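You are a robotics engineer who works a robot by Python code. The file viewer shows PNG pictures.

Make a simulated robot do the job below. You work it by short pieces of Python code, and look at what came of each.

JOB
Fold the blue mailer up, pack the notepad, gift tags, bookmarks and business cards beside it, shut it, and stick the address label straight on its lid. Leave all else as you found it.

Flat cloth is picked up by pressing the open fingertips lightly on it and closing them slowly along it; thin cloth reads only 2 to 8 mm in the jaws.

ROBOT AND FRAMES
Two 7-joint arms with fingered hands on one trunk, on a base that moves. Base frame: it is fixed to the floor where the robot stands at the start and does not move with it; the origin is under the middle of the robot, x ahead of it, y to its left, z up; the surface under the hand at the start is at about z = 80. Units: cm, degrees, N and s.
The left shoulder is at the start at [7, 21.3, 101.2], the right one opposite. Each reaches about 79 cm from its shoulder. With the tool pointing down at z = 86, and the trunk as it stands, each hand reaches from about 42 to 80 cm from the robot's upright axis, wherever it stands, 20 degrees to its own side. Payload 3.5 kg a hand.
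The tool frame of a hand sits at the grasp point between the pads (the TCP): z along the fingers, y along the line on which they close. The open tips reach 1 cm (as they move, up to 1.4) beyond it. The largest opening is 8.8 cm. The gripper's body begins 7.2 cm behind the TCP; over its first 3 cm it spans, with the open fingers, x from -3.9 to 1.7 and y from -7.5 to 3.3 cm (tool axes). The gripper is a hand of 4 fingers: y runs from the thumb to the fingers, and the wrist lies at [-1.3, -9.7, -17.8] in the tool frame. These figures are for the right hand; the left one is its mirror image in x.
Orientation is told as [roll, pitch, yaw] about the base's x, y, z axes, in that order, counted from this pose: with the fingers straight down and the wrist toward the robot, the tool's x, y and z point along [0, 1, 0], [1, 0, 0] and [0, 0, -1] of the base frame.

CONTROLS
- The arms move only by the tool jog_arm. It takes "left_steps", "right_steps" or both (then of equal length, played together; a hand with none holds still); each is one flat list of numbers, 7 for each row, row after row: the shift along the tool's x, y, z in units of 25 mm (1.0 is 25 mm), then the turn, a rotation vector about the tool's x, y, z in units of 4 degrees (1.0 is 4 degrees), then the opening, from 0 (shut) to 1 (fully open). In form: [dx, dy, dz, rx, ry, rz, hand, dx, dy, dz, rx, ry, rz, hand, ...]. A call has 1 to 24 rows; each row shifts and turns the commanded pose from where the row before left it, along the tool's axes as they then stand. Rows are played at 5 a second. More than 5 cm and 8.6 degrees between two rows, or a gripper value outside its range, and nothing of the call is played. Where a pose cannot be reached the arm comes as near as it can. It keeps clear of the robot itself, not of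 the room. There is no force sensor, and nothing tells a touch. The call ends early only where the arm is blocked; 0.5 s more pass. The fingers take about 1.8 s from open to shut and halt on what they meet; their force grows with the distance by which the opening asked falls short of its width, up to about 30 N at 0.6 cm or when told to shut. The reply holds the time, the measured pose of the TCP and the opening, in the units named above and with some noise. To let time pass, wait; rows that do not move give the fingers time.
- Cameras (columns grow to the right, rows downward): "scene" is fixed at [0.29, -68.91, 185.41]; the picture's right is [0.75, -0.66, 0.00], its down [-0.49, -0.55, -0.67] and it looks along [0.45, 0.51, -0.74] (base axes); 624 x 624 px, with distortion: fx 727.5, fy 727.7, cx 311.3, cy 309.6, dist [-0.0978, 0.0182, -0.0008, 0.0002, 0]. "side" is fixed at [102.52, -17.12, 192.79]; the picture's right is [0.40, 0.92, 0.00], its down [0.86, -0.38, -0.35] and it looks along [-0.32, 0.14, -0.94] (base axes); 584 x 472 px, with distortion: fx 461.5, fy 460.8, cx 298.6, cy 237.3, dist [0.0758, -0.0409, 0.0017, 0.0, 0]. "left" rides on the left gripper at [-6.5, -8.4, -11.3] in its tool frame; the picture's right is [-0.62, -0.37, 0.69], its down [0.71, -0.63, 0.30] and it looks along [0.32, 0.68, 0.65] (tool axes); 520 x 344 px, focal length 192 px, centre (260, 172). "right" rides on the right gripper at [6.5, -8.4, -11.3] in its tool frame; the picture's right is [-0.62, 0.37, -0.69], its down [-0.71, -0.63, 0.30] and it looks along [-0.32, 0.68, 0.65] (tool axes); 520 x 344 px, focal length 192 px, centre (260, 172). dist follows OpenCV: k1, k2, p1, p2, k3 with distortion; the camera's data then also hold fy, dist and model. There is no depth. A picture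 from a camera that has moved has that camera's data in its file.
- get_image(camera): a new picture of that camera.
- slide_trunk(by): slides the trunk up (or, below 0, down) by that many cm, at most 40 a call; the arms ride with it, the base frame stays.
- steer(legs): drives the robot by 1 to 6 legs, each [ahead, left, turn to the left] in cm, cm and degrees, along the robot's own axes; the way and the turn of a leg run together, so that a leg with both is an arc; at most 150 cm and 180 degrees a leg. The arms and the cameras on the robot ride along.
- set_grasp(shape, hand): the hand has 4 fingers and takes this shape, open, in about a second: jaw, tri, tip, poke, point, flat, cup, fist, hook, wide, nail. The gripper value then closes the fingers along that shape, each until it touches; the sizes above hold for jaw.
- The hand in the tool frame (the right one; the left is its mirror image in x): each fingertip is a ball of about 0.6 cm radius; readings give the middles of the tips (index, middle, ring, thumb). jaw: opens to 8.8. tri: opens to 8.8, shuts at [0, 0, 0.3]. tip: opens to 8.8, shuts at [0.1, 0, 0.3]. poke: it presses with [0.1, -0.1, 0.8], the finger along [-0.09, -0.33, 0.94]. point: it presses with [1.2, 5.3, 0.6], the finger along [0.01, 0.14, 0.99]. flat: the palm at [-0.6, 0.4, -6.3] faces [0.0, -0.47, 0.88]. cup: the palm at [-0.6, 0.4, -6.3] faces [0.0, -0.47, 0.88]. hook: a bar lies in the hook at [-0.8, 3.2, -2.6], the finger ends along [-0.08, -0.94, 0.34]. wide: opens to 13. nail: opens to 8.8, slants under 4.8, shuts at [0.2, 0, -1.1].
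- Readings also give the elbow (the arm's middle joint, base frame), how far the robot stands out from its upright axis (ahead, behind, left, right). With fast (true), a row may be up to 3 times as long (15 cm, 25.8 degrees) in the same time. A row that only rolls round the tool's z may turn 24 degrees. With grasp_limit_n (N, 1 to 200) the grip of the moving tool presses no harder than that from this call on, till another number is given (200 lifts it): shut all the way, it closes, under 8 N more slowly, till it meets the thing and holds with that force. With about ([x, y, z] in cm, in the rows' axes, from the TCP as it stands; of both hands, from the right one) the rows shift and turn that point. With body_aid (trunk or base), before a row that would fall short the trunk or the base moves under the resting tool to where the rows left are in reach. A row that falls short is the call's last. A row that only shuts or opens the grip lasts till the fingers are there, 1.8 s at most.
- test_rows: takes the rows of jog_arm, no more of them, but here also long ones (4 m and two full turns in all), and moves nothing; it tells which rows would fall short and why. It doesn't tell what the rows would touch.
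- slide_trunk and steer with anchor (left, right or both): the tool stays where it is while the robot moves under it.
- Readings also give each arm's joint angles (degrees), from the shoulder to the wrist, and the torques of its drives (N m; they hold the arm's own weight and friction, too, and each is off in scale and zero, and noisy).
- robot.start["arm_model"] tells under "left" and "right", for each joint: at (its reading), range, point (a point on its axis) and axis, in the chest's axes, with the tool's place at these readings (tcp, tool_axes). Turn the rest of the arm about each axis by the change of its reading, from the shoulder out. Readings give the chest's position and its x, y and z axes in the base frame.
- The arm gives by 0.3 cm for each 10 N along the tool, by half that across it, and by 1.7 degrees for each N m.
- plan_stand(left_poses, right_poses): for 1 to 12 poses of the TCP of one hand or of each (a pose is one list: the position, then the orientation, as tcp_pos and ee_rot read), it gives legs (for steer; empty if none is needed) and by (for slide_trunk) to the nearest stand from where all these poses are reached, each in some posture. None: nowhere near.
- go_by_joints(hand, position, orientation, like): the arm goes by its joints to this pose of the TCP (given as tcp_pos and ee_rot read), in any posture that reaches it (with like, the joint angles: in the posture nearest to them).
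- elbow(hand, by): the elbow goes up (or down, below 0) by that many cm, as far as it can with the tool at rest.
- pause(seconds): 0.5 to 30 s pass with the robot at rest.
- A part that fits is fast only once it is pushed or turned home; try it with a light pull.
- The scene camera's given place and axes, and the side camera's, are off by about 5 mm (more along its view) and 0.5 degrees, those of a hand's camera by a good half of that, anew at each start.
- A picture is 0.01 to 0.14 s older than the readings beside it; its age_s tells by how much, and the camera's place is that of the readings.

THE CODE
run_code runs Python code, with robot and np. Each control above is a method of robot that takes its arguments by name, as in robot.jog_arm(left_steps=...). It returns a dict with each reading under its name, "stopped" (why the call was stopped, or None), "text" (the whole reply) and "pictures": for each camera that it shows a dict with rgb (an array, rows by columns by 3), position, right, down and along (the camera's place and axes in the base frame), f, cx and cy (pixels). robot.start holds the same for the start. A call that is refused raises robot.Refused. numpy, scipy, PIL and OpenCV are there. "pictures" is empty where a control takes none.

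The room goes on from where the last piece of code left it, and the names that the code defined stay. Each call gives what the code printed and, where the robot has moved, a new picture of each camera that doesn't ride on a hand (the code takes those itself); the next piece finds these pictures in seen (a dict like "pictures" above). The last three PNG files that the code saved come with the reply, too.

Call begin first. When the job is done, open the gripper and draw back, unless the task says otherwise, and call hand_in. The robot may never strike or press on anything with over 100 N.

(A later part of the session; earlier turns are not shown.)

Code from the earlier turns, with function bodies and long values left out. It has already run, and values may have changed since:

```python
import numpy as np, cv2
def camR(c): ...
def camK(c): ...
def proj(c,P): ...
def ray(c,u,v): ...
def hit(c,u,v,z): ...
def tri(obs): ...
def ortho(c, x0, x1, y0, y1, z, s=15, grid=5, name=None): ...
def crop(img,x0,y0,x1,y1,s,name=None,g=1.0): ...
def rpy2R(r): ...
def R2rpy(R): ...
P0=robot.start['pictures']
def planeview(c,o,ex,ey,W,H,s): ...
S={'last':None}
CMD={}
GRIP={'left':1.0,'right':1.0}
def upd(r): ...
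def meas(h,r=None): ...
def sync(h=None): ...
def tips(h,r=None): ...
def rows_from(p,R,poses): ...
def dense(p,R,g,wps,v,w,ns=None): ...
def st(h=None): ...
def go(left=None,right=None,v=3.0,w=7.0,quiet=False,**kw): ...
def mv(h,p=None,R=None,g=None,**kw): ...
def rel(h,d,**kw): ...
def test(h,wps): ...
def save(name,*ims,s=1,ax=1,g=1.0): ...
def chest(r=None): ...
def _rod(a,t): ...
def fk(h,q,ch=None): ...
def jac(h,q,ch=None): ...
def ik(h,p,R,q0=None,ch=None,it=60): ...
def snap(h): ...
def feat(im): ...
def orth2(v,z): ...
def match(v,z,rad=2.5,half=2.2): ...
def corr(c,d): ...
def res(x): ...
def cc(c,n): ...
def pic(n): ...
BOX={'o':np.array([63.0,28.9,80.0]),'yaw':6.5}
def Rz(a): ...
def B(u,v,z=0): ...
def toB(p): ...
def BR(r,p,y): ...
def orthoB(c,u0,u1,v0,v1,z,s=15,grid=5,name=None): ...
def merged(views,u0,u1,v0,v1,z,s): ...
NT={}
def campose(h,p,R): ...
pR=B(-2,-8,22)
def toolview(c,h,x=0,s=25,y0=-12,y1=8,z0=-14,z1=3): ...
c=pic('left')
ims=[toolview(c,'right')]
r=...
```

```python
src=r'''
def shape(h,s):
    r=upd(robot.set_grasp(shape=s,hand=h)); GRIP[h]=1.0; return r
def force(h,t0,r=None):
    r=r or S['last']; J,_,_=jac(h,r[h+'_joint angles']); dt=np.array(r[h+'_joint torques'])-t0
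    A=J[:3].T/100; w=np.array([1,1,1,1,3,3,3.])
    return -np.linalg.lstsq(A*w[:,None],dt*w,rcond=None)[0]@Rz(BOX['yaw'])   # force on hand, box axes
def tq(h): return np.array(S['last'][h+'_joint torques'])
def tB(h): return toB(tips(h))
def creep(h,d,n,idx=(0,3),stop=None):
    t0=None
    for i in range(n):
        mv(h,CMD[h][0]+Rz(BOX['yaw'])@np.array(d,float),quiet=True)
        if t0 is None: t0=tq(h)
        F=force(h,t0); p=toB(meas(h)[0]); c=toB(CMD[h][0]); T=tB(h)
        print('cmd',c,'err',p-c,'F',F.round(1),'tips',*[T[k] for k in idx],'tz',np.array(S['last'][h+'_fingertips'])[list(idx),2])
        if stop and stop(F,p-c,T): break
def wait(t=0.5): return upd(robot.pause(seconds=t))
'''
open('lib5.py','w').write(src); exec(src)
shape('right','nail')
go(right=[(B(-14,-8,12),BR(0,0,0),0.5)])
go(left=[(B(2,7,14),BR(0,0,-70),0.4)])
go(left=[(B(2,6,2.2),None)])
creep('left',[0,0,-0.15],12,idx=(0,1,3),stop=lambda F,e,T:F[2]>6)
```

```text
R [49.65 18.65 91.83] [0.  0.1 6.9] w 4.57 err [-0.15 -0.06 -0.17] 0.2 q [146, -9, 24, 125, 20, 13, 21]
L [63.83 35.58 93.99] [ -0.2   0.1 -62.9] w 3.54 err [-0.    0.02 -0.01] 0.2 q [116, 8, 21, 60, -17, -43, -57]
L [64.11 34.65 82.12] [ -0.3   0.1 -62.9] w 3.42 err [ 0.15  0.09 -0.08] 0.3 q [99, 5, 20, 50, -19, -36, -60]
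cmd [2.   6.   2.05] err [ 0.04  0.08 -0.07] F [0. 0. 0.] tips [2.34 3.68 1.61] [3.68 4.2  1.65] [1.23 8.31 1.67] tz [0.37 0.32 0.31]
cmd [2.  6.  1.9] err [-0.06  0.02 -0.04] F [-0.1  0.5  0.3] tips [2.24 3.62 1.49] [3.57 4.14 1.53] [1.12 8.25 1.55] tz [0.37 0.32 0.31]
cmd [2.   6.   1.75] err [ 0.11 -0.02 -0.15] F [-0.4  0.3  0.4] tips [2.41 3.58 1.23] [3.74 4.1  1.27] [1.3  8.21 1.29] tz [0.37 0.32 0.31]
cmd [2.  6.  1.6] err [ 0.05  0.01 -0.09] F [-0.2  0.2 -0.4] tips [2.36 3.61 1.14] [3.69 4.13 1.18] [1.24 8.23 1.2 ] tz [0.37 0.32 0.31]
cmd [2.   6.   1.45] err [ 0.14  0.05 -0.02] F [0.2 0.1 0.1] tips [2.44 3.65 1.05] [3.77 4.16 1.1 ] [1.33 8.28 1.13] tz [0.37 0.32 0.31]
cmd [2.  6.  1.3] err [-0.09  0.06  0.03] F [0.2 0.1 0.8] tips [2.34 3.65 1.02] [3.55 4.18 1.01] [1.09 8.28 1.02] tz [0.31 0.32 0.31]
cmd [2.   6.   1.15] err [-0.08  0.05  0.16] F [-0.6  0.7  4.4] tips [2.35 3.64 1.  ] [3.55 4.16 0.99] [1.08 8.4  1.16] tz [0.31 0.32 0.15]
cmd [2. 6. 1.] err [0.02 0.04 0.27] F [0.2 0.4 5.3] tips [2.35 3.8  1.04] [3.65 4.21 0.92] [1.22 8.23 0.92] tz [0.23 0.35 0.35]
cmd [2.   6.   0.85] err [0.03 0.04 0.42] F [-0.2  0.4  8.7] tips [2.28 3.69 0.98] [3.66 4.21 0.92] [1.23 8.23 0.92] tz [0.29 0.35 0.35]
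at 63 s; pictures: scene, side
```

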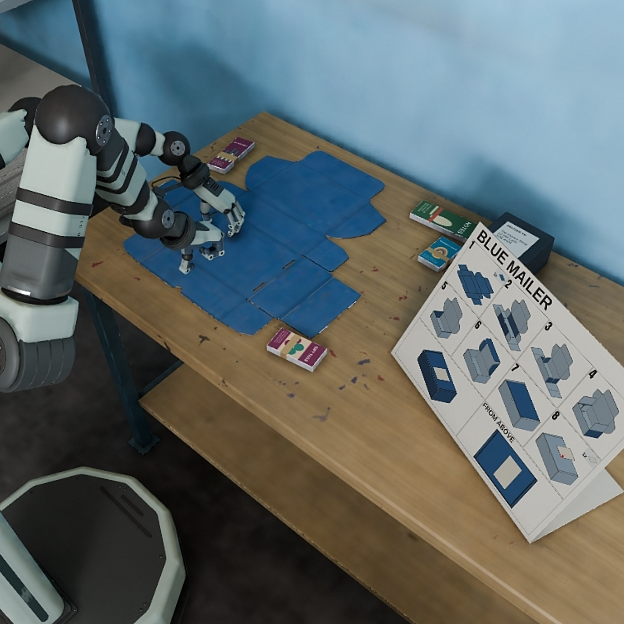

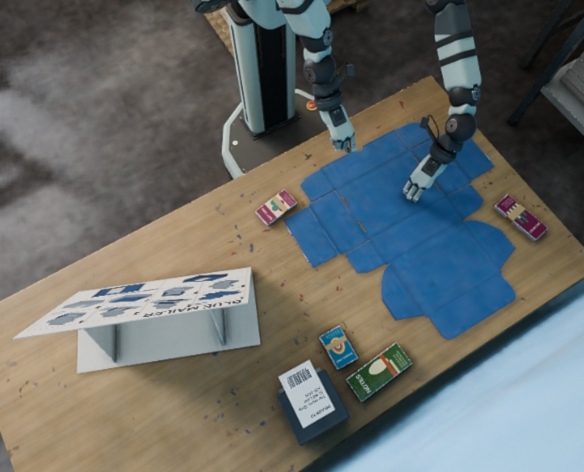

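```python
go(right=[(B(-14.6,-4.5,3),BR(0,-3,0),0.5),(B(-14.6,-4.5,0.6),None)])
creep('right',[0,0,-0.12],12,stop=lambda F,e,T:F[2]>2.5)
save('a.png',pic('left'),pic('right'),s=1.3,g=0.8)
```

```text
R [48.69 21.76 80.64] [ 0.  -2.6  6.9] w 4.41 err [-0.08 -0.35  0.04] 0.4 q [120, -11, 32, 116, 39, 31, 27]
cmd [-14.6   -4.5    0.48] err [-0.17 -0.29 -0.11] F [0. 0. 0.] tips [-12.03  -4.75   1.63] [-17.68  -4.83   1.2 ] tz [-1.13 -0.96]
cmd [-14.6   -4.5    0.36] err [-0.08 -0.28 -0.04] F [-0.1 -0.1 -0.1] tips [-11.94  -4.74   1.58] [-17.59  -4.82   1.15] tz [-1.13 -0.96]
cmd [-14.6   -4.5    0.24] err [-0.2  -0.03 -0.01] F [-1.2 -0.1  1.3] tips [-12.06  -4.5    1.48] [-17.71  -4.58   1.06] tz [-1.13 -0.96]
cmd [-14.6   -4.5    0.12] err [-0.19 -0.05  0.11] F [-0.7  0.1  1.3] tips [-12.06  -4.51   1.49] [-17.7   -4.61   1.05] tz [-1.13 -0.96]
cmd [-14.6  -4.5  -0. ] err [-0.28 -0.24  0.  ] F [-1.2 -0.4  1.5] tips [-12.15  -4.71   1.25] [-17.79  -4.79   0.83] tz [-1.13 -0.96]
cmd [-14.6   -4.5   -0.12] err [-0.15 -0.13  0.03] F [ 0.1 -0.1 -0.3] tips [-12.01  -4.59   1.16] [-17.66  -4.67   0.74] tz [-1.13 -0.96]
cmd [-14.6   -4.5   -0.24] err [-0.   -0.17  0.03] F [ 0.2 -0.1 -0.3] tips [-11.86  -4.63   1.04] [-17.51  -4.71   0.62] tz [-1.13 -0.96]
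cmd [-14.6   -4.5   -0.36] err [ 0.04 -0.15  0.11] F [-0.9 -0.7  3.2] tips [-11.82  -4.61   1.01] [-17.47  -4.7    0.58] tz [-1.13 -0.96]
at 70 s; pictures: scene, side, a.png
```

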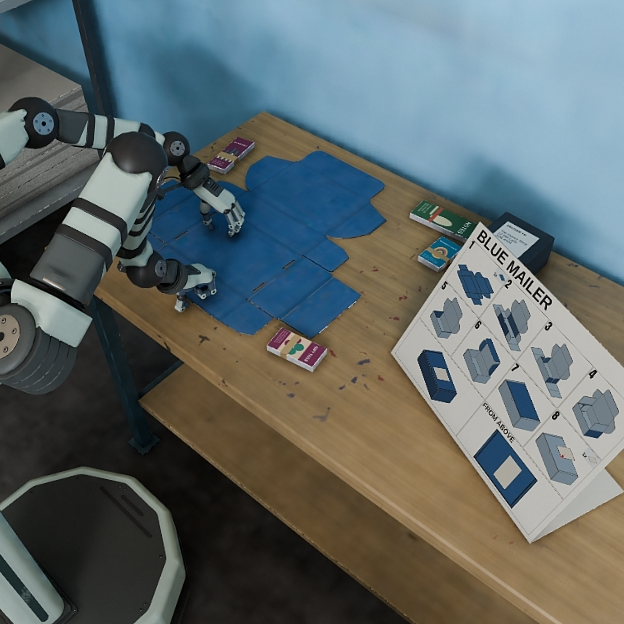

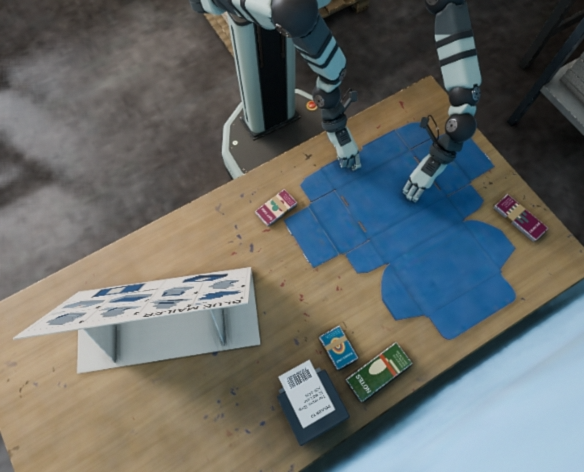

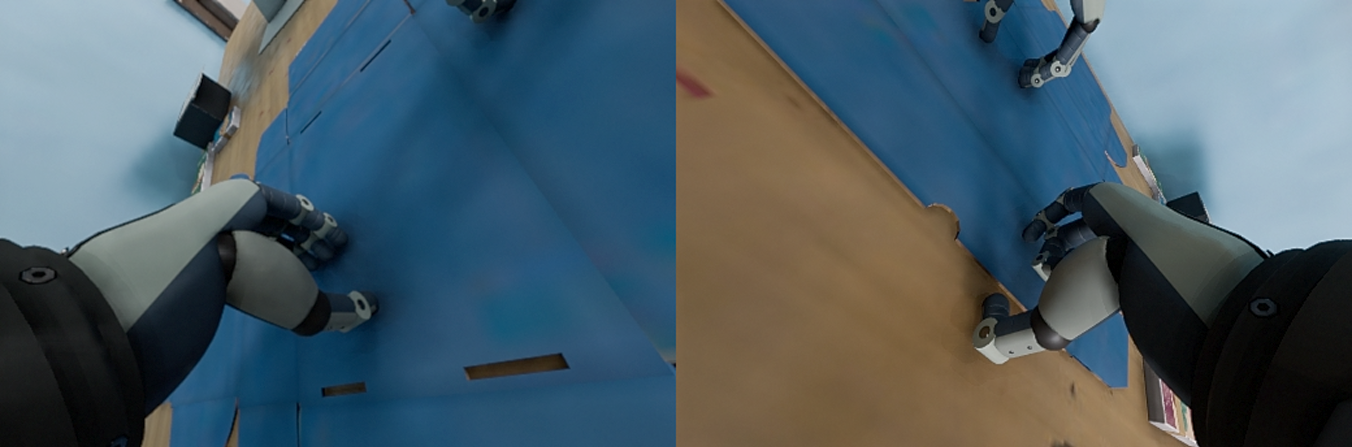

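```python
creep('right',[0.2,0,0],10,stop=lambda F,e,T:F[0]<-8)
c=pic('right'); save('a.png',crop(c['rgb'],160,120,360,320,4),g=0.7); st('left')
```

```text
cmd [-14.4   -4.5   -0.36] err [-0.17 -0.12  0.14] F [0. 0. 0.] tips [-11.74  -4.67   0.99] [-17.48  -4.67   0.61] tz [-1.08 -0.96]
cmd [-14.2   -4.5   -0.36] err [-0.16  0.01  0.23] F [ 0.4  1.  -0.7] tips [-11.75  -4.48   1.01] [-17.27  -4.53   0.69] tz [-1.02 -0.96]
cmd [-14.    -4.5   -0.36] err [-0.2  -0.16  0.17] F [-0.3  0.9 -0.1] tips [-11.45  -4.63   1.03] [-17.11  -4.7    0.63] tz [-1.09 -0.96]
cmd [-13.8   -4.5   -0.36] err [-0.14 -0.25  0.18] F [-0.   0.6  0.1] tips [-11.09  -4.72   0.98] [-16.85  -4.8    0.64] tz [-1.02 -0.96]
cmd [-13.6   -4.5   -0.36] err [-0.14 -0.18  0.15] F [-0.9  0.9  1.7] tips [-11.03  -4.66   0.98] [-16.65  -4.74   0.61] tz [-1.06 -0.96]
cmd [-13.4   -4.5   -0.36] err [-0.18 -0.13  0.14] F [-2.   0.5  3.1] tips [-10.82  -4.61   0.86] [-16.49  -4.68   0.6 ] tz [-0.95 -0.96]
cmd [-13.2   -4.5   -0.36] err [-0.16 -0.11  0.12] F [-4.   0.2  3.9] tips [-10.59  -4.59   0.84] [-16.27  -4.66   0.58] tz [-0.95 -0.96]
cmd [-13.    -4.5   -0.36] err [-0.34 -0.15  0.14] F [-4.4  0.1  3.2] tips [-10.58  -4.63   0.86] [-16.25  -4.7    0.61] tz [-0.95 -0.96]
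cmd [-12.8   -4.5   -0.36] err [-0.34 -0.31  0.23] F [-5.7 -0.7  3.6] tips [-10.36  -4.91   1.07] [-16.05  -4.86   0.7 ] tz [-1.07 -0.96]
cmd [-12.6   -4.5   -0.36] err [-0.53 -0.1   0.13] F [-5.9 -0.2  2.7] tips [-10.35  -4.7    0.96] [-16.04  -4.65   0.6 ] tz [-1.07 -0.96]
L [64.   34.58 81.44] [  0.3  -0.3 -62.9] w 3.47 err [0.04 0.02 0.59] 0.4 q [97, 5, 20, 49, -19, -36, -61]
at 76 s; pictures: scene, side, a.png
```

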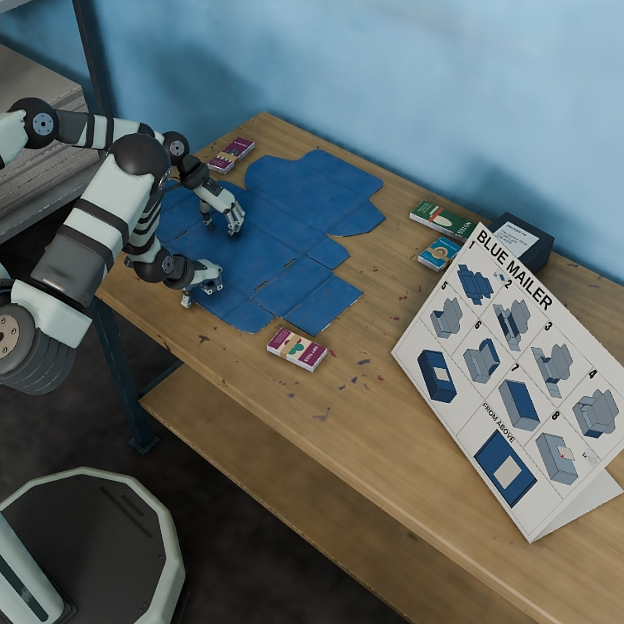

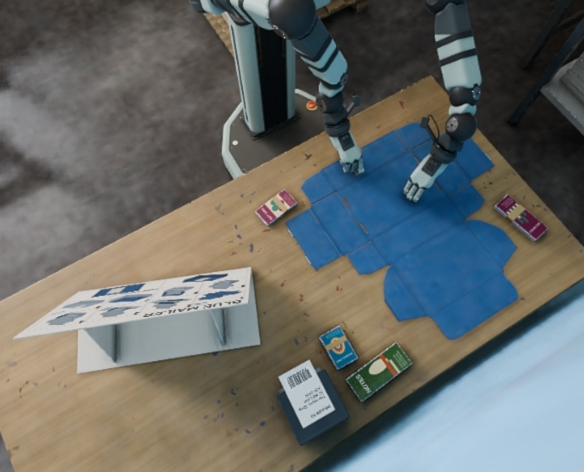

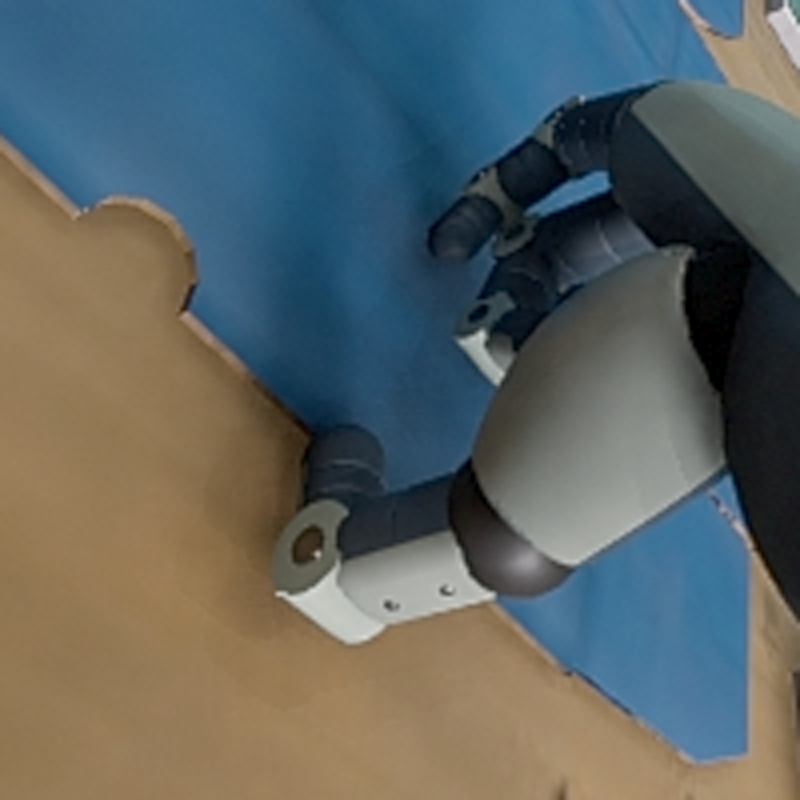

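```python
ims=[]
for k in range(3):
    creep('right',[0.0,0,0.25],2)
    ims.append(crop(pic('right')['rgb'],120,80,340,300,2.2))
save('a.png',*ims,g=0.7)
```

```text
cmd [-12.6   -4.5   -0.11] err [-0.35 -0.21 -0.05] F [0. 0. 0.] tips [-10.16  -4.66   1.  ] [-15.85  -4.69   0.85] tz [-1.04 -1.14]
cmd [-12.6   -4.5    0.14] err [-0.31 -0.23 -0.11] F [ 2.6  0.4 -2.9] tips [-10.12  -4.68   1.2 ] [-15.75  -4.73   1.1 ] tz [-1.04 -1.2 ]
cmd [-12.6   -4.5    0.39] err [-0.23 -0.25 -0.16] F [0. 0. 0.] tips [-10.04  -4.71   1.39] [-15.68  -4.62   1.38] tz [-1.04 -1.27]
cmd [-12.6   -4.5    0.64] err [-0.12 -0.2  -0.07] F [3.3 0.7 0.3] tips [-9.94 -4.66  1.75] [-15.68  -4.68   1.51] tz [-1.04 -1.08]
cmd [-12.6   -4.5    0.89] err [-0.17 -0.06 -0.05] F [0. 0. 0.] tips [-9.98 -4.53  2.02] [-15.72  -4.54   1.78] tz [-1.04 -1.08]
cmd [-12.6   -4.5    1.14] err [-0.23 -0.2  -0.14] F [ 0.5  0.1 -0.8] tips [-10.05  -4.67   2.18] [-15.79  -4.68   1.94] tz [-1.04 -1.08]
at 80 s; pictures: scene, side, a.png
```

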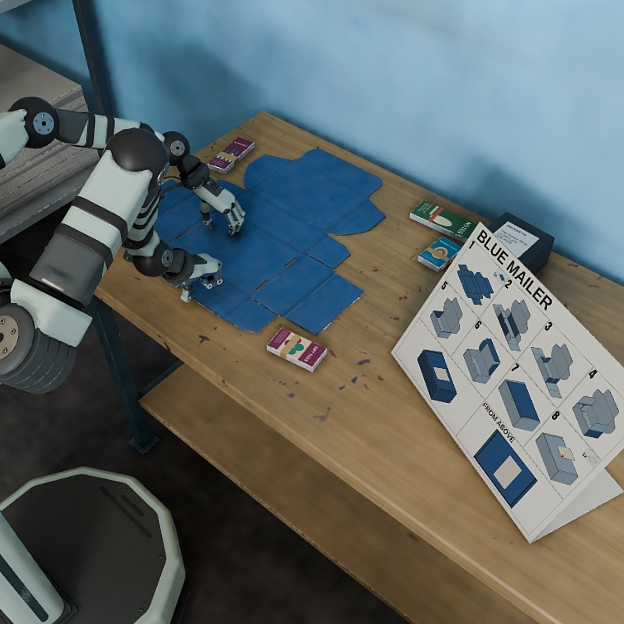

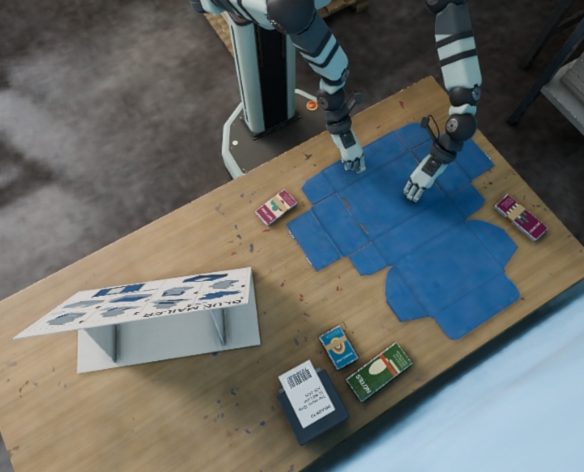

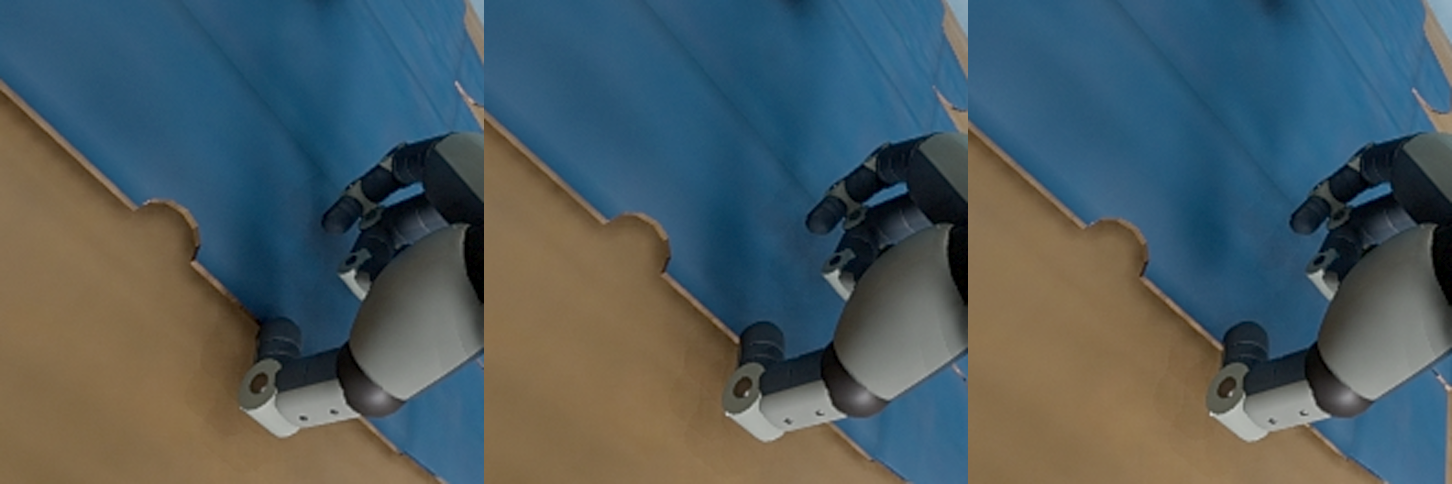

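```python
def avg(h,n=4):
    T=[];P=[];Q=[]
    for i in range(n):
        wait(0.5); T.append(tB(h)); P.append(toB(meas(h)[0])); Q.append(tq(h))
    return np.mean(P,0),np.mean(T,0),np.mean(Q,0)
go(right=[(B(-13,-6,4),BR(0,0,0)),(B(-20.5,-16,3),BR(0,0,0)),(B(-20.5,-16,0.3),None)])
for pit,z0 in ((0,0.2),(-6,0.5),(6,0.5)):
    go(right=[(B(-20.5,-16,1.2),BR(0,pit,0)),(B(-20.5,-16,z0),None)],quiet=True); print('pitch',pit)
    creep('right',[0,0,-0.15],9,stop=lambda F,e,T:F[2]>7)
    print(S['last']['right_ee_rot'],S['last']['right_fingertips'])
go(right=[(B(-20.5,-16,3),BR(0,0,0))])
```

```text
R [44.19  9.66 80.54] [0.2 0.3 7. ] w 4.42 err [-0.14 -0.31  0.24] 0.4 q [122, 8, 19, 134, 26, 46, 9]
pitch 0
cmd [-20.5  -16.     0.05] err [-0.24 -0.16  0.07] F [0. 0. 0.] tips [-17.89 -16.13   1.15] [-23.64 -16.14   1.22] tz [-1.04 -1.08]
cmd [-20.5 -16.   -0.1] err [-0.12 -0.07  0.11] F [ 0.7  0.3 -1.6] tips [-17.77 -16.04   1.04] [-23.52 -16.06   1.11] tz [-1.04 -1.08]
cmd [-20.5  -16.    -0.25] err [-0.11 -0.18  0.12] F [ 0.9  0.2 -1.5] tips [-17.76 -16.14   0.9 ] [-23.51 -16.16   0.97] tz [-1.04 -1.08]
cmd [-20.5 -16.   -0.4] err [-0.19 -0.19  0.05] F [ 0.5  0.2 -1. ] tips [-17.85 -16.15   0.68] [-23.6  -16.17   0.75] tz [-1.04 -1.08]
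cmd [-20.5  -16.    -0.55] err [-0.03 -0.12  0.14] F [1.1 0.1 0. ] tips [-17.82 -16.16   0.63] [-23.44 -16.1    0.69] tz [-1.05 -1.08]
cmd [-20.5 -16.   -0.7] err [-0.06 -0.11  0.27] F [1.7 0.4 1.1] tips [-17.73 -16.1    0.73] [-23.44 -16.12   0.76] tz [-1.17 -1.18]
cmd [-20.5  -16.    -0.85] err [-0.06 -0.11  0.41] F [0.6 0.4 3.2] tips [-17.73 -16.1    0.72] [-23.44 -16.12   0.76] tz [-1.17 -1.18]
cmd [-20.5 -16.   -1. ] err [-0.04 -0.12  0.56] F [-0.8 -0.6  8.4] tips [-17.72 -16.01   0.64] [-23.42 -16.14   0.75] tz [-1.09 -1.18]
[0.2, 0.2, 7.0] [[0.12, 2.82, -1.09], [-0.69, -0.37, -3.94], [-2.05, -0.63, -4.55], [-0.01, -2.88, -1.18]]
pitch -6
cmd [-20.5  -16.     0.35] err [-0.24 -0.2  -0.08] F [0. 0. 0.] tips [-18.07 -16.17   1.63] [-23.73 -16.21   1.16] tz [-1.09 -1.18]
cmd [-20.5 -16.    0.2] err [-0.22 -0.13 -0.04] F [-0.1  0.1 -0. ] tips [-18.04 -16.1    1.52] [-23.7  -16.14   1.05] tz [-1.09 -1.18]
cmd [-20.5  -16.     0.05] err [-0.12 -0.27  0.09] F [ 0.5  0.3 -0.5] tips [-17.94 -16.24   1.5 ] [-23.6  -16.27   1.03] tz [-1.09 -1.18]
cmd [-20.5 -16.   -0.1] err [-0.11 -0.14  0.05] F [ 0.9  0.2 -1.3] tips [-17.93 -16.11   1.31] [-23.59 -16.14   0.84] tz [-1.09 -1.18]
cmd [-20.5  -16.    -0.25] err [-0.23 -0.09  0.12] F [-0.5 -0.3  2.7] tips [-18.05 -16.06   1.23] [-23.71 -16.1    0.76] tz [-1.09 -1.18]
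cmd [-20.5 -16.   -0.4] err [-0.26 -0.12  0.24] F [-1.2 -0.1  4.6] tips [-18.08 -16.09   1.2 ] [-23.69 -16.12   0.71] tz [-1.09 -1.15]
cmd [-20.5  -16.    -0.55] err [-0.27 -0.13  0.37] F [-1.1 -0.3  6.5] tips [-18.08 -16.09   1.17] [-23.69 -16.14   0.69] tz [-1.09 -1.15]
cmd [-20.5 -16.   -0.7] err [-0.25 -0.08  0.55] F [-1.1 -1.1 11.3] tips [-18.07 -16.05   1.2 ] [-23.62 -16.08   0.71] tz [-1.09 -1.13]
[-0.4, -5.5, 6.9] [[0.03, 2.8, -1.09], [-0.69, -0.37, -3.94], [-2.05, -0.63, -4.55], [-0.02, -2.78, -1.13]]
pitch 6
cmd [-20.5  -16.     0.35] err [-0.22 -0.05  0.07] F [0. 0. 0.] tips [-17.82 -16.03   1.21] [-23.48 -15.99   1.85] tz [-1.09 -1.13]
cmd [-20.5 -16.    0.2] err [-0.29 -0.    0.17] F [ 1.3  0.4 -3.1] tips [-17.89 -15.98   1.16] [-23.55 -15.94   1.8 ] tz [-1.09 -1.13]
cmd [-20.5  -16.     0.05] err [-0.27 -0.1  -0.01] F [ 0.3  0.3 -0.9] tips [-17.87 -16.07   0.83] [-23.53 -16.03   1.47] tz [-1.09 -1.13]
cmd [-20.5 -16.   -0.1] err [-0.31 -0.   -0.11] F [ 0.5  0.3 -1.4] tips [-17.91 -15.98   0.58] [-23.57 -15.93   1.22] tz [-1.09 -1.13]
cmd [-20.5  -16.    -0.25] err [-0.24 -0.01  0.03] F [0.7 0.1 1.2] tips [-17.84 -15.99   0.57] [-23.51 -15.94   1.21] tz [-1.09 -1.13]
cmd [-20.5 -16.   -0.4] err [-0.15 -0.09  0.08] F [ 0.3 -0.2  4.4] tips [-17.84 -15.97   0.48] [-23.42 -16.02   1.1 ] tz [-1.08 -1.13]
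cmd [-20.5  -16.    -0.55] err [-0.15 -0.08  0.23] F [ 1.5 -0.1  7. ] tips [-17.85 -15.95   0.49] [-23.42 -16.02   1.09] tz [-1.08 -1.13]
[0.0, 5.6, 7.0] [[0.13, 2.71, -1.08], [-0.69, -0.37, -3.94], [-2.05, -0.63, -4.55], [0.06, -2.9, -1.13]]
R [44.01  9.81 83.16] [0.  0.2 6.9] w 4.45 err [-0.32 -0.16  0.16] 0.2 q [128, 8, 20, 137, 28, 43, 12]
at 101 s; pictures: scene, side
```

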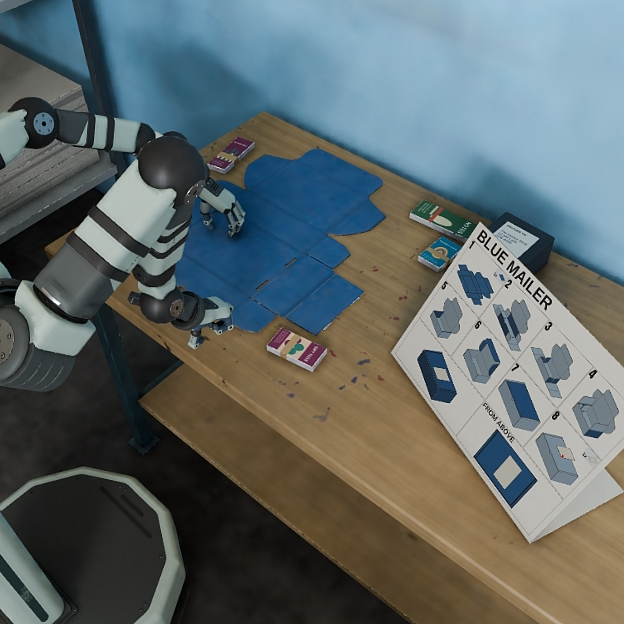

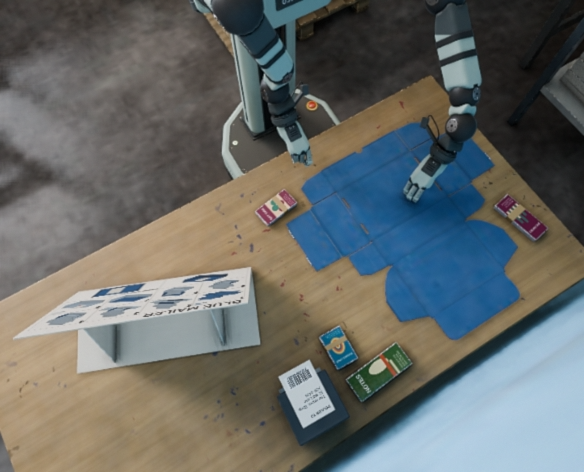

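```python
src=r'''
from scipy.optimize import minimize
ANG=dict(F=0,K=0,FL=0,FR=0,KL=0,KR=0,L=0,R=0,Li=0,Ri=0,lid=0,T=0,WL=0,WR=0)
def panels(a=None,zs=0.2):
    A=dict(ANG); A.update(a or {}); P={}
    def child(o,d,n,ang):   # hinge origin, outward dir, normal -> rotated dir, normal
        t=np.radians(ang); return d*np.cos(t)+n*np.sin(t), n*np.cos(t)-d*np.sin(t)
    def poly(o,d,e,pts): return np.array([o+d*x+e*y for x,y in pts])
    U,V,Z=np.eye(3); o0=Z*zs
    P['floor']=poly(o0,U,V,[(-8.25,-12.6),(8.25,-12.6),(8.25,12.6),(-8.25,12.6)])
    for k,s in (('F',-1),('K',1)):
        o=o0+U*s*8.25; d,n=child(o,U*s,Z,A[k]); H=7.8 if s<0 else 7.85
        P[k]=poly(o,d,V,[(0,-12.35),(H,-12.35),(H,12.35),(0,12.35)])
        for e,t in (('L',1),('R',-1)):
            d2,n2=child(o,V*t,n,A[k+e]); P[k+e]=poly(o+V*t*12.35,d2,d,[(0,0.2),(7.65,0.3),(7.65,6.1),(5.3,7.25),(0,7.6)])
        if k=='K':
            ol=o+d*H; dl,nl=child(ol,d,n,A['lid']); P['lid']=poly(ol,dl,V,[(0,-11.5),(16,-11.5),(16,11.5),(0,11.5)])
            dt,nt=child(ol,dl,nl,A['T']); P['T']=poly(ol+dl*16,dt,V,[(0,-11),(5.3,-11),(6.7,-10.4),(7.25,-9),(7.25,9),(6.7,10.4),(5.3,11),(0,11)])
            for e,t in (('L',1),('R',-1)):
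                dw,nw=child(ol,V*t,nl,A['W'+e]); P['W'+e]=poly(ol+V*t*11.5,dw,dl,[(0,0.15),(2.0,0.8),(4.6,3.3),(7,7),(7,12.9),(0,15.3)])
    for e,t in (('L',1),('R',-1)):
        o=o0+V*t*12.6; d,n=child(o,V*t,Z,A[e]); P[e]=poly(o,d,U,[(0,-8.2),(7.9,-8.2),(7.9,8.2),(0,8.2)])
        d2,n2=child(o,d,n,A[e+'i']/2); d3,n3=child(o,d,n,A[e+'i'])
        P[e+'i']=poly(o+d*7.9+d2*0.7,d3,U,[(0,-7.85),(7.65,-7.6),(7.65,7.6),(0,7.85)])
    return P
def toW(p): return BOX['o']+np.asarray(p)@Rz(BOX['yaw']).T
def overlay(c,a=None,keys=None,s=2,box=None,g=0.75,col=(255,255,0),pts=None):
    P=panels(a)
    if box is None:
        uv=np.vstack([proj(c,toW(P[k])) for k in (keys or P)]); uv=uv[~np.isnan(uv[:,0])]
        box=[*np.maximum(uv.min(0)-15,0),*np.minimum(uv.max(0)+15,c['rgb'].shape[1::-1])]
    x0,y0,x1,y1=[int(b) for b in box]; im=crop(c['rgb'],x0,y0,x1,y1,s,g=g); ov=im.copy()
    for k in (P if keys is None else keys):
        q=P[k]; q=np.vstack([np.linspace(q[i],q[(i+1)%len(q)],8) for i in range(len(q))]); uv=(proj(c,toW(q))-[x0,y0]+0.5)*s-0.5
        for i in range(len(uv)-1):
            if np.isfinite(uv[i:i+2]).all() and abs(uv[i:i+2]).max()<5000: cv2.line(ov,tuple((uv[i]*16).astype(int)),tuple((uv[i+1]*16).astype(int)),col,1,cv2.LINE_AA,4)
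    if pts is not None:
        for p in pts:
            uv=(proj(c,toW(p))-[x0,y0]+0.5)*s-0.5
            if np.isfinite(uv).all(): cv2.circle(ov,tuple(uv.astype(int)),3,(255,0,0),-1)
    return cv2.addWeighted(im,.5,ov,.5,0)
from scipy.ndimage import map_coordinates, gaussian_filter
def blueness(c,sig=0.7):
    f=c['rgb'].astype(np.float32); b=(f[...,2]-f[...,0])/(f.sum(-1)+20)
    return gaussian_filter(np.clip((b+0.1)/0.35,0,1),sig)
def fitflat(cams,edges,a=None,rng=(2,2,4)):
    # edges: list of (panel, i) outer edges that lie against the table
    P=panels(a); pin=[];nn=[]
    for k,i in edges:
        q=P[k]; p0,p1=q[i],q[(i+1)%len(q)]; e=(p1-p0)/np.linalg.norm(p1-p0); n=(p0+p1)/2-q.mean(0); n-=e*(n@e); n/=np.linalg.norm(n)
        for t in np.linspace(.08,.92,max(2,int(np.linalg.norm(p1-p0)*1.5))): pin.append(p0+(p1-p0)*t); nn.append(n)
    pin=np.array(pin);nn=np.array(nn); o0,y0=BOX['o'].copy(),BOX['yaw']
    x=np.zeros(3)
    for sig,w in ((4,1.0),(2,0.5),(0.7,0.25)):
        Bs=[blueness(c,sig) for c in cams]
        def f(x):
            R=Rz(y0+x[2]); s=0
            for c,b in zip(cams,Bs):
                v=[map_coordinates(b,np.nan_to_num(proj(c,o0+[x[0],x[1],0]+(pin+sg*w*nn)@R.T))[:,::-1].T,order=1) for sg in (-1,1)]
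                s+=np.clip(v[0]-v[1],0,1).mean()
            return -s
        r=minimize(f,x,method='Nelder-Mead',options=dict(initial_simplex=x+np.vstack([np.zeros(3),np.diag([w,w,2*w])]),xatol=.01,fatol=1e-4)); x=r.x
    BOX['o']=o0+[x[0],x[1],0]; BOX['yaw']=y0+x[2]; print('box moved',x,'score',round(-r.fun/len(cams),2),BOX)
OUT={'F':[('F',1)],'FL':[('FL',1),('FL',2),('FL',3)],'FR':[('FR',1),('FR',2),('FR',3)],'KL':[('KL',1),('KL',2)],'KR':[('KR',1),('KR',2)],
     'Li':[('Li',0),('Li',1),('Li',2)],'Ri':[('Ri',0),('Ri',1),('Ri',2)],'T':[('T',0),('T',3),('T',6)],'WL':[('WL',2),('WL',3),('WL',4)],'WR':[('WR',2),('WR',3),('WR',4)]}
def E(*ks): return [e for k in ks for e in OUT[k]]
'''
open('lib6.py','w').write(src); exec(src)
BOX0=dict(BOX)
fitflat([cc(P0['side'],'side'),cc(P0['scene'],'scene')],E(*OUT))
sd,sc=pic('side'),pic('scene')
fitflat([sd,sc],E(*OUT))
save('a.png',overlay(sd,s=2.5),overlay(sc,s=2.5))
```

```text
box moved [-0.    0.14 -0.21] score 0.52 {'o': array([62.7, 28.5, 80. ]), 'yaw': np.float64(6.836985335342489)}
box moved [0.52 0.12 1.44] score 0.45 {'o': array([63.22, 28.62, 80.  ]), 'yaw': np.float64(8.280731533915693)}
at 101 s; pictures: a.png
```

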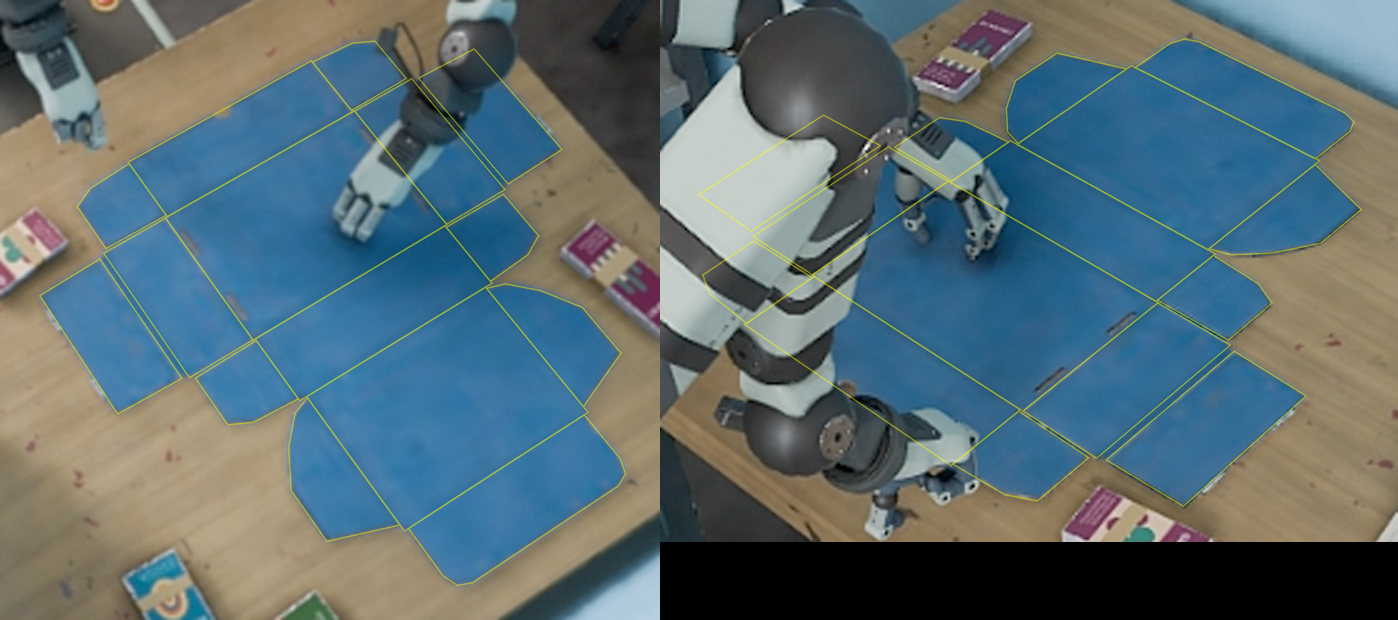

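```python
src=r'''
def at(off,pb,R): return B(*pb)-R@np.array(off,float)
def ft(h,i): return np.array(S['last'][h+'_fingertips'][i])
def steer(a,l,t=0,**kw):
    r=upd(robot.steer(legs=[[a,l,t]],**kw)); print(r['stopped'],r['robot x, y, heading'])
    if 'anchor' not in kw: sync()
def trunk(by,**kw):
    r=upd(robot.slide_trunk(by=by,**kw)); print(r['stopped'],r['chest position'])
    if 'anchor' not in kw: sync()
'''
open('lib7.py','w').write(src); exec(src)
go(left=[(CMD['left'][0]+[0,0,6],None)],right=[(B(-14,-12,8),None)])
steer(4.5,0.3,1.0)
shape('right','jaw')
go(left=[(B(3,0,5),BR(0,0,-80),0.85),(B(3,0,1.6),None)])
creep('left',[0,0,-0.2],8,idx=(0,1,3),stop=lambda F,e,T:F[2]>14)
R=BR(0,-15,0); off=ft('right',3)
go(right=[(at(off,(-17.4,-3,5),R),R),(at(off,(-17.4,-3,1.1),R),R)])
creep('right',[0,0,-0.15],6,stop=lambda F,e,T:F[2]>2 or T[3,2]<0.55)
```

```text
L [63.94 34.64 86.86] [ -0.2   0.  -62.9] w 3.59 err [-0.02  0.08  0.01] 0.2 q [106, 6, 19, 56, -19, -37, -58]
R [50.94 14.37 87.82] [-0.1  0.3  6.9] w 4.45 err [-0.15 -0.36 -0.18] 0.3 q [134, 6, 26, 124, 28, 23, 9]
None [6.31, 22.15, 7.7]
L [66.26 28.9  81.5 ] [  0.    0.  -71.6] w 7.4 err [ 0.07 -0.15 -0.1 ] 0.1 q [98, -3, 20, 50, -20, -37, -61]
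cmd [3.  0.  1.4] err [ 0.05 -0.02  0.03] F [0. 0. 0.] tips [ 3.29 -4.41  1.07] [ 4.68 -4.04  1.1 ] [2.3  4.32 1.21] tz [0.36 0.33 0.22]
cmd [3.  0.  1.2] err [ 0.09 -0.03  0.18] F [-0.2  1.3  1.5] tips [ 3.33 -4.41  1.02] [ 4.72 -4.04  1.05] [2.34 4.31 1.16] tz [0.36 0.33 0.22]
cmd [3. 0. 1.] err [ 0.14 -0.2   0.29] F [-0.   0.5  4.4] tips [ 3.38 -4.58  0.95] [ 4.77 -4.22  0.97] [2.41 4.14 1.05] tz [0.36 0.33 0.22]
cmd [3.  0.  0.8] err [ 0.11 -0.23  0.44] F [0.3 1.5 8. ] tips [ 3.36 -4.62  0.9 ] [ 4.75 -4.25  0.93] [2.36 4.1  1.  ] tz [0.36 0.33 0.22]
cmd [3.  0.  0.6] err [ 0.12 -0.22  0.52] F [-0.5  1.6 11.8] tips [ 3.36 -4.61  0.82] [ 4.75 -4.25  0.85] [2.39 4.11 0.84] tz [0.36 0.33 0.22]
cmd [3.  0.  0.4] err [ 0.13 -0.27  0.71] F [-0.6  2.7 14.5] tips [ 3.37 -4.66  0.82] [ 4.76 -4.29  0.85] [2.38 4.16 0.84] tz [0.36 0.33 0.2 ]
R [51.12 24.17 82.55] [ -0.1 -14.9   7.9] w 8.23 err [0.03 0.26 0.06] 0.4 q [114, -16, 39, 122, 67, 44, 51]
cmd [-12.68  -2.92   2.34] err [0.22 0.15 0.05] F [0. 0. 0.] tips [-7.66 -2.28  3.3 ] [-17.19  -2.82   1.02] tz [0.35 0.12]
cmd [-12.68  -2.92   2.19] err [0.1  0.11 0.16] F [-1.3 -0.4  1.4] tips [-7.78 -2.32  3.26] [-17.3   -2.86   0.98] tz [0.35 0.12]
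cmd [-12.68  -2.92   2.04] err [0.12 0.15 0.22] F [-1.  -0.3  1.2] tips [-7.76 -2.28  3.17] [-17.29  -2.82   0.89] tz [0.35 0.12]
cmd [-12.68  -2.92   1.89] err [0.17 0.16 0.2 ] F [-0.8 -0.3  0.9] tips [-7.71 -2.27  3.  ] [-17.23  -2.81   0.72] tz [0.35 0.12]
cmd [-12.68  -2.92   1.74] err [0.13 0.1  0.27] F [-0.5 -0.1  1.8] tips [-7.75 -2.33  2.92] [-17.27  -2.88   0.64] tz [0.35 0.12]
cmd [-12.68  -2.92   1.59] err [0.15 0.07 0.37] F [-1.7 -0.4  7.2] tips [-7.73 -2.36  2.87] [-17.26  -2.9    0.59] tz [0.35 0.12]
at 116 s; pictures: scene, side
```

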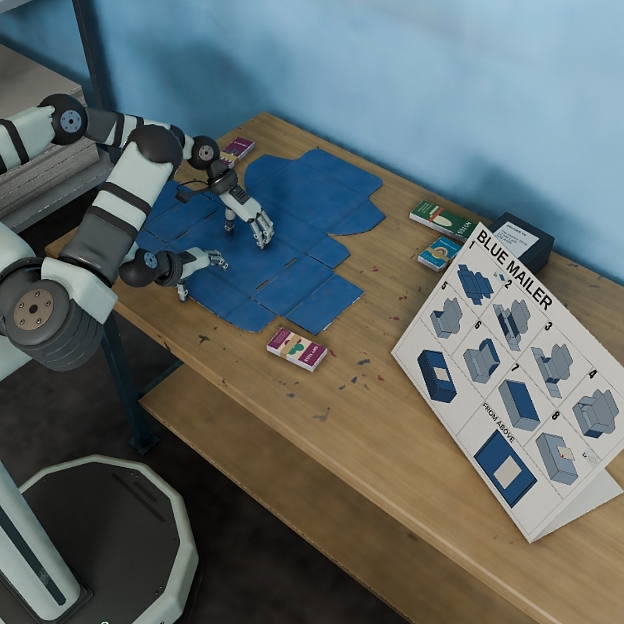

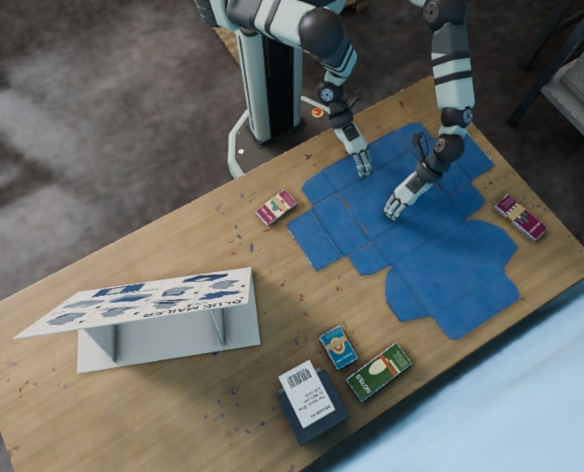

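```python
rel('right',[0,0,0.12],quiet=True)
creep('right',[0.2,0,0],8,stop=lambda F,e,T:F[0]<-5.5)
p0=toB(CMD['right'][0]); t0=tq('right'); ims=[]
for th in (4,8,13,20,28):
    t=np.radians(th); d=np.array([7.8*(1-np.cos(t)),0,7.8*np.sin(t)])
    mv('right',B(*(p0+d)),quiet=True); print(th,toB(meas('right')[0])-toB(CMD['right'][0]),force('right',t0).round(1),tB('right')[3])
    if th in (8,28): ims.append(pic('right'))
save('a.png',*ims,g=0.75,s=1.2)
```

```text
cmd [-12.48  -2.92   1.71] err [0.05 0.16 0.24] F [0. 0. 0.] tips [-7.62 -2.28  2.84] [-17.38  -2.73   0.62] tz [0.35 0.04]
cmd [-12.28  -2.92   1.71] err [0.06 0.07 0.26] F [ 1.  -0.3 -3.1] tips [-7.42 -2.37  2.87] [-17.17  -2.82   0.63] tz [0.35 0.04]
cmd [-12.08  -2.92   1.71] err [-0.    0.12  0.27] F [ 0.7 -0.4 -2.6] tips [-7.28 -2.32  2.88] [-16.9   -2.78   0.58] tz [0.35 0.13]
cmd [-11.88  -2.92   1.71] err [0.08 0.12 0.18] F [-0.2 -0.9 -1.1] tips [-6.99 -2.32  2.79] [-16.7   -2.78   0.44] tz [0.35 0.16]
cmd [-11.68  -2.92   1.71] err [-0.01  0.05  0.18] F [-0.6 -0.6 -2.6] tips [-6.88 -2.38  2.79] [-16.59  -2.86   0.44] tz [0.35 0.16]
cmd [-11.48  -2.92   1.71] err [0.04 0.1  0.19] F [-0.1 -0.7 -4.3] tips [-6.63 -2.34  2.8 ] [-16.42  -2.69   0.51] tz [0.35 0.08]
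cmd [-11.28  -2.92   1.71] err [0.24 0.13 0.29] F [ 1.2 -0.  -4.5] tips [-6.24 -2.3   2.91] [-16.34  -2.72   0.74] tz [ 0.35 -0.14]
cmd [-11.08  -2.92   1.71] err [-0.06 -0.03  0.15] F [ 1.1 -0.3 -4.8] tips [-6.34 -2.46  2.77] [-16.52  -2.93   0.48] tz [ 0.35 -0.04]
4 [0.27 0.01 0.32] [ 0.5 -0.2  0.9] [-15.81  -2.92   1.27]
8 [0.08 0.05 0.14] [ 1.5  0.1 -0.5] [-15.77  -2.89   1.55]
13 [0.24 0.08 0.28] [ 1.5 -0.2 -0.1] [-15.49  -2.87   2.36]
20 [0.21 0.21 0.3 ] [ 0.6 -0.2  0.6] [-15.25  -2.74   3.3 ]
28 [0.19 0.09 0.24] [-1.1 -0.7  1.9] [-14.82  -2.85   4.23]
at 124 s; pictures: scene, side, a.png
```

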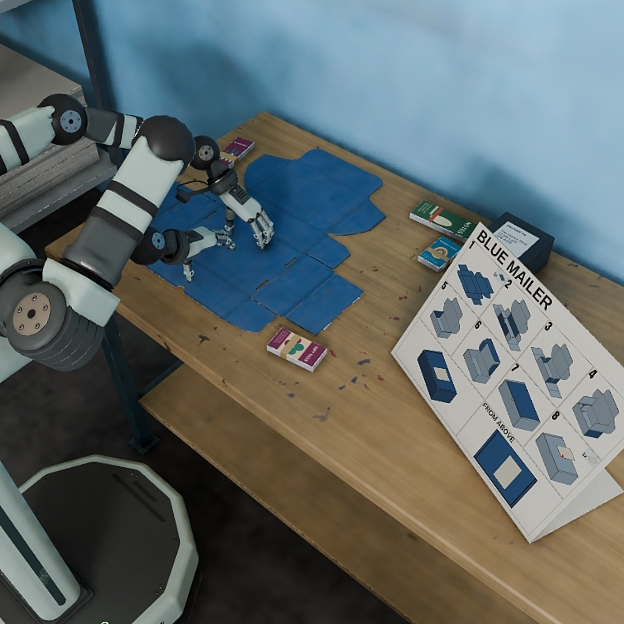

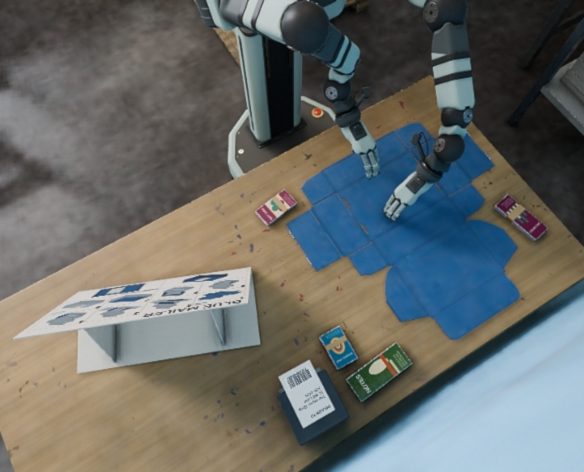

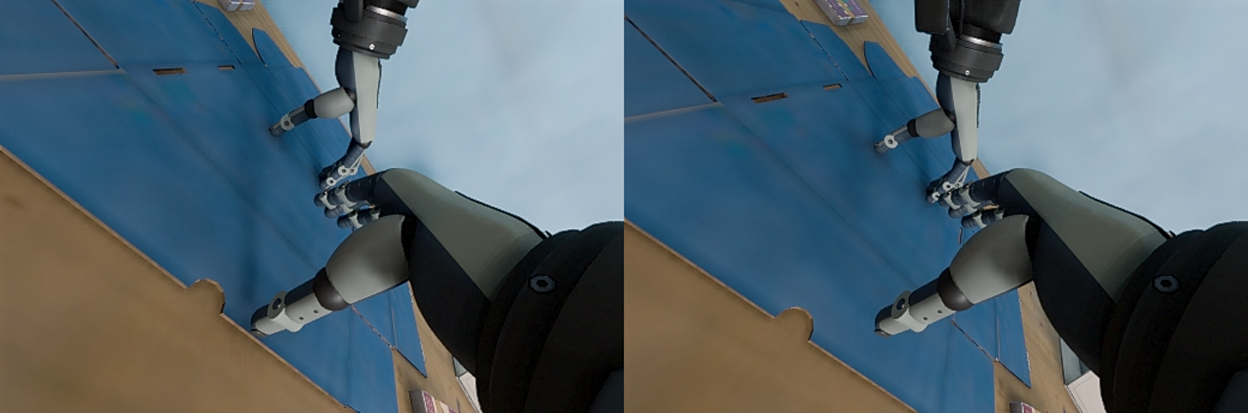

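```python
go(right=[(B(-14.3,-3,5),BR(0,-3,0))],quiet=True); shape('right','nail')
go(right=[(B(-14.3,-3,3),None,0.5)],quiet=True); wait()
R=BR(0,-3,0); off=ft('right',3); print(off)
go(right=[(at(off,(-17.2,-3,0.9),R),R)])
creep('right',[0,0,-0.15],6,stop=lambda F,e,T:F[2]>3)
creep('right',[0.2,0,0],9,stop=lambda F,e,T:F[0]<-7)
save('a.png',crop(pic('right')['rgb'],120,80,340,300,3),g=0.7)
```

```text
[ 0.02 -2.91 -1.  ]
R [49.74 23.83 80.06] [ 0.  -3.3  8.3] w 4.42 err [0.18 0.25 0.01] 0.3 q [112, -6, 43, 120, 57, 38, 32]
cmd [-14.24  -3.02  -0.1 ] err [0.09 0.21 0.16] F [0. 0. 0.] tips [-11.44  -2.81   1.38] [-17.15  -2.83   0.97] tz [-1.16 -1.08]
cmd [-14.24  -3.02  -0.25] err [0.14 0.24 0.06] F [-0.5 -0.2  0.7] tips [-11.39  -2.77   1.13] [-17.1   -2.8    0.72] tz [-1.16 -1.08]
cmd [-14.24  -3.02  -0.4 ] err [0.1  0.08 0.28] F [-0.2 -0.1  0.6] tips [-11.43  -2.93   1.2 ] [-17.14  -2.96   0.79] tz [-1.16 -1.08]
cmd [-14.24  -3.02  -0.55] err [0.14 0.1  0.41] F [0.2 0.5 2.7] tips [-11.39  -2.92   1.18] [-17.1   -2.94   0.76] tz [-1.16 -1.08]
cmd [-14.24  -3.02  -0.7 ] err [0.13 0.1  0.56] F [-1.1  0.2  7.1] tips [-11.4   -2.91   1.18] [-17.02  -2.89   0.9 ] tz [-1.16 -1.21]
cmd [-14.04  -3.02  -0.7 ] err [0.08 0.06 0.33] F [0. 0. 0.] tips [-11.33  -2.87   0.96] [-16.87  -2.86   0.62] tz [-1.18 -1.15]
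cmd [-13.84  -3.02  -0.7 ] err [-0.07  0.13  0.44] F [-1.9 -0.3  3.4] tips [-11.4   -2.8    0.99] [-16.82  -2.79   0.73] tz [-1.11 -1.15]
cmd [-13.64  -3.02  -0.7 ] err [-0.12  0.09  0.33] F [-1.7  0.9  0.9] tips [-10.98  -2.9    0.89] [-16.67  -2.82   0.62] tz [-1.11 -1.15]
cmd [-13.44  -3.02  -0.7 ] err [-0.13  0.18  0.46] F [-4.8  0.5  5.1] tips [-10.79  -2.81   1.03] [-16.48  -2.74   0.75] tz [-1.11 -1.15]
cmd [-13.24  -3.02  -0.7 ] err [-0.15  0.14  0.47] F [-5.5  0.3  3.2] tips [-10.61  -2.85   1.03] [-16.46  -2.95   0.72] tz [-1.11 -1.11]
cmd [-13.04  -3.02  -0.7 ] err [-0.33  0.19  0.36] F [-9.  -0.5  5. ] tips [-10.65  -2.84   0.74] [-16.42  -2.75   0.59] tz [-0.94 -1.08]
at 134 s; pictures: scene, side, a.png
```

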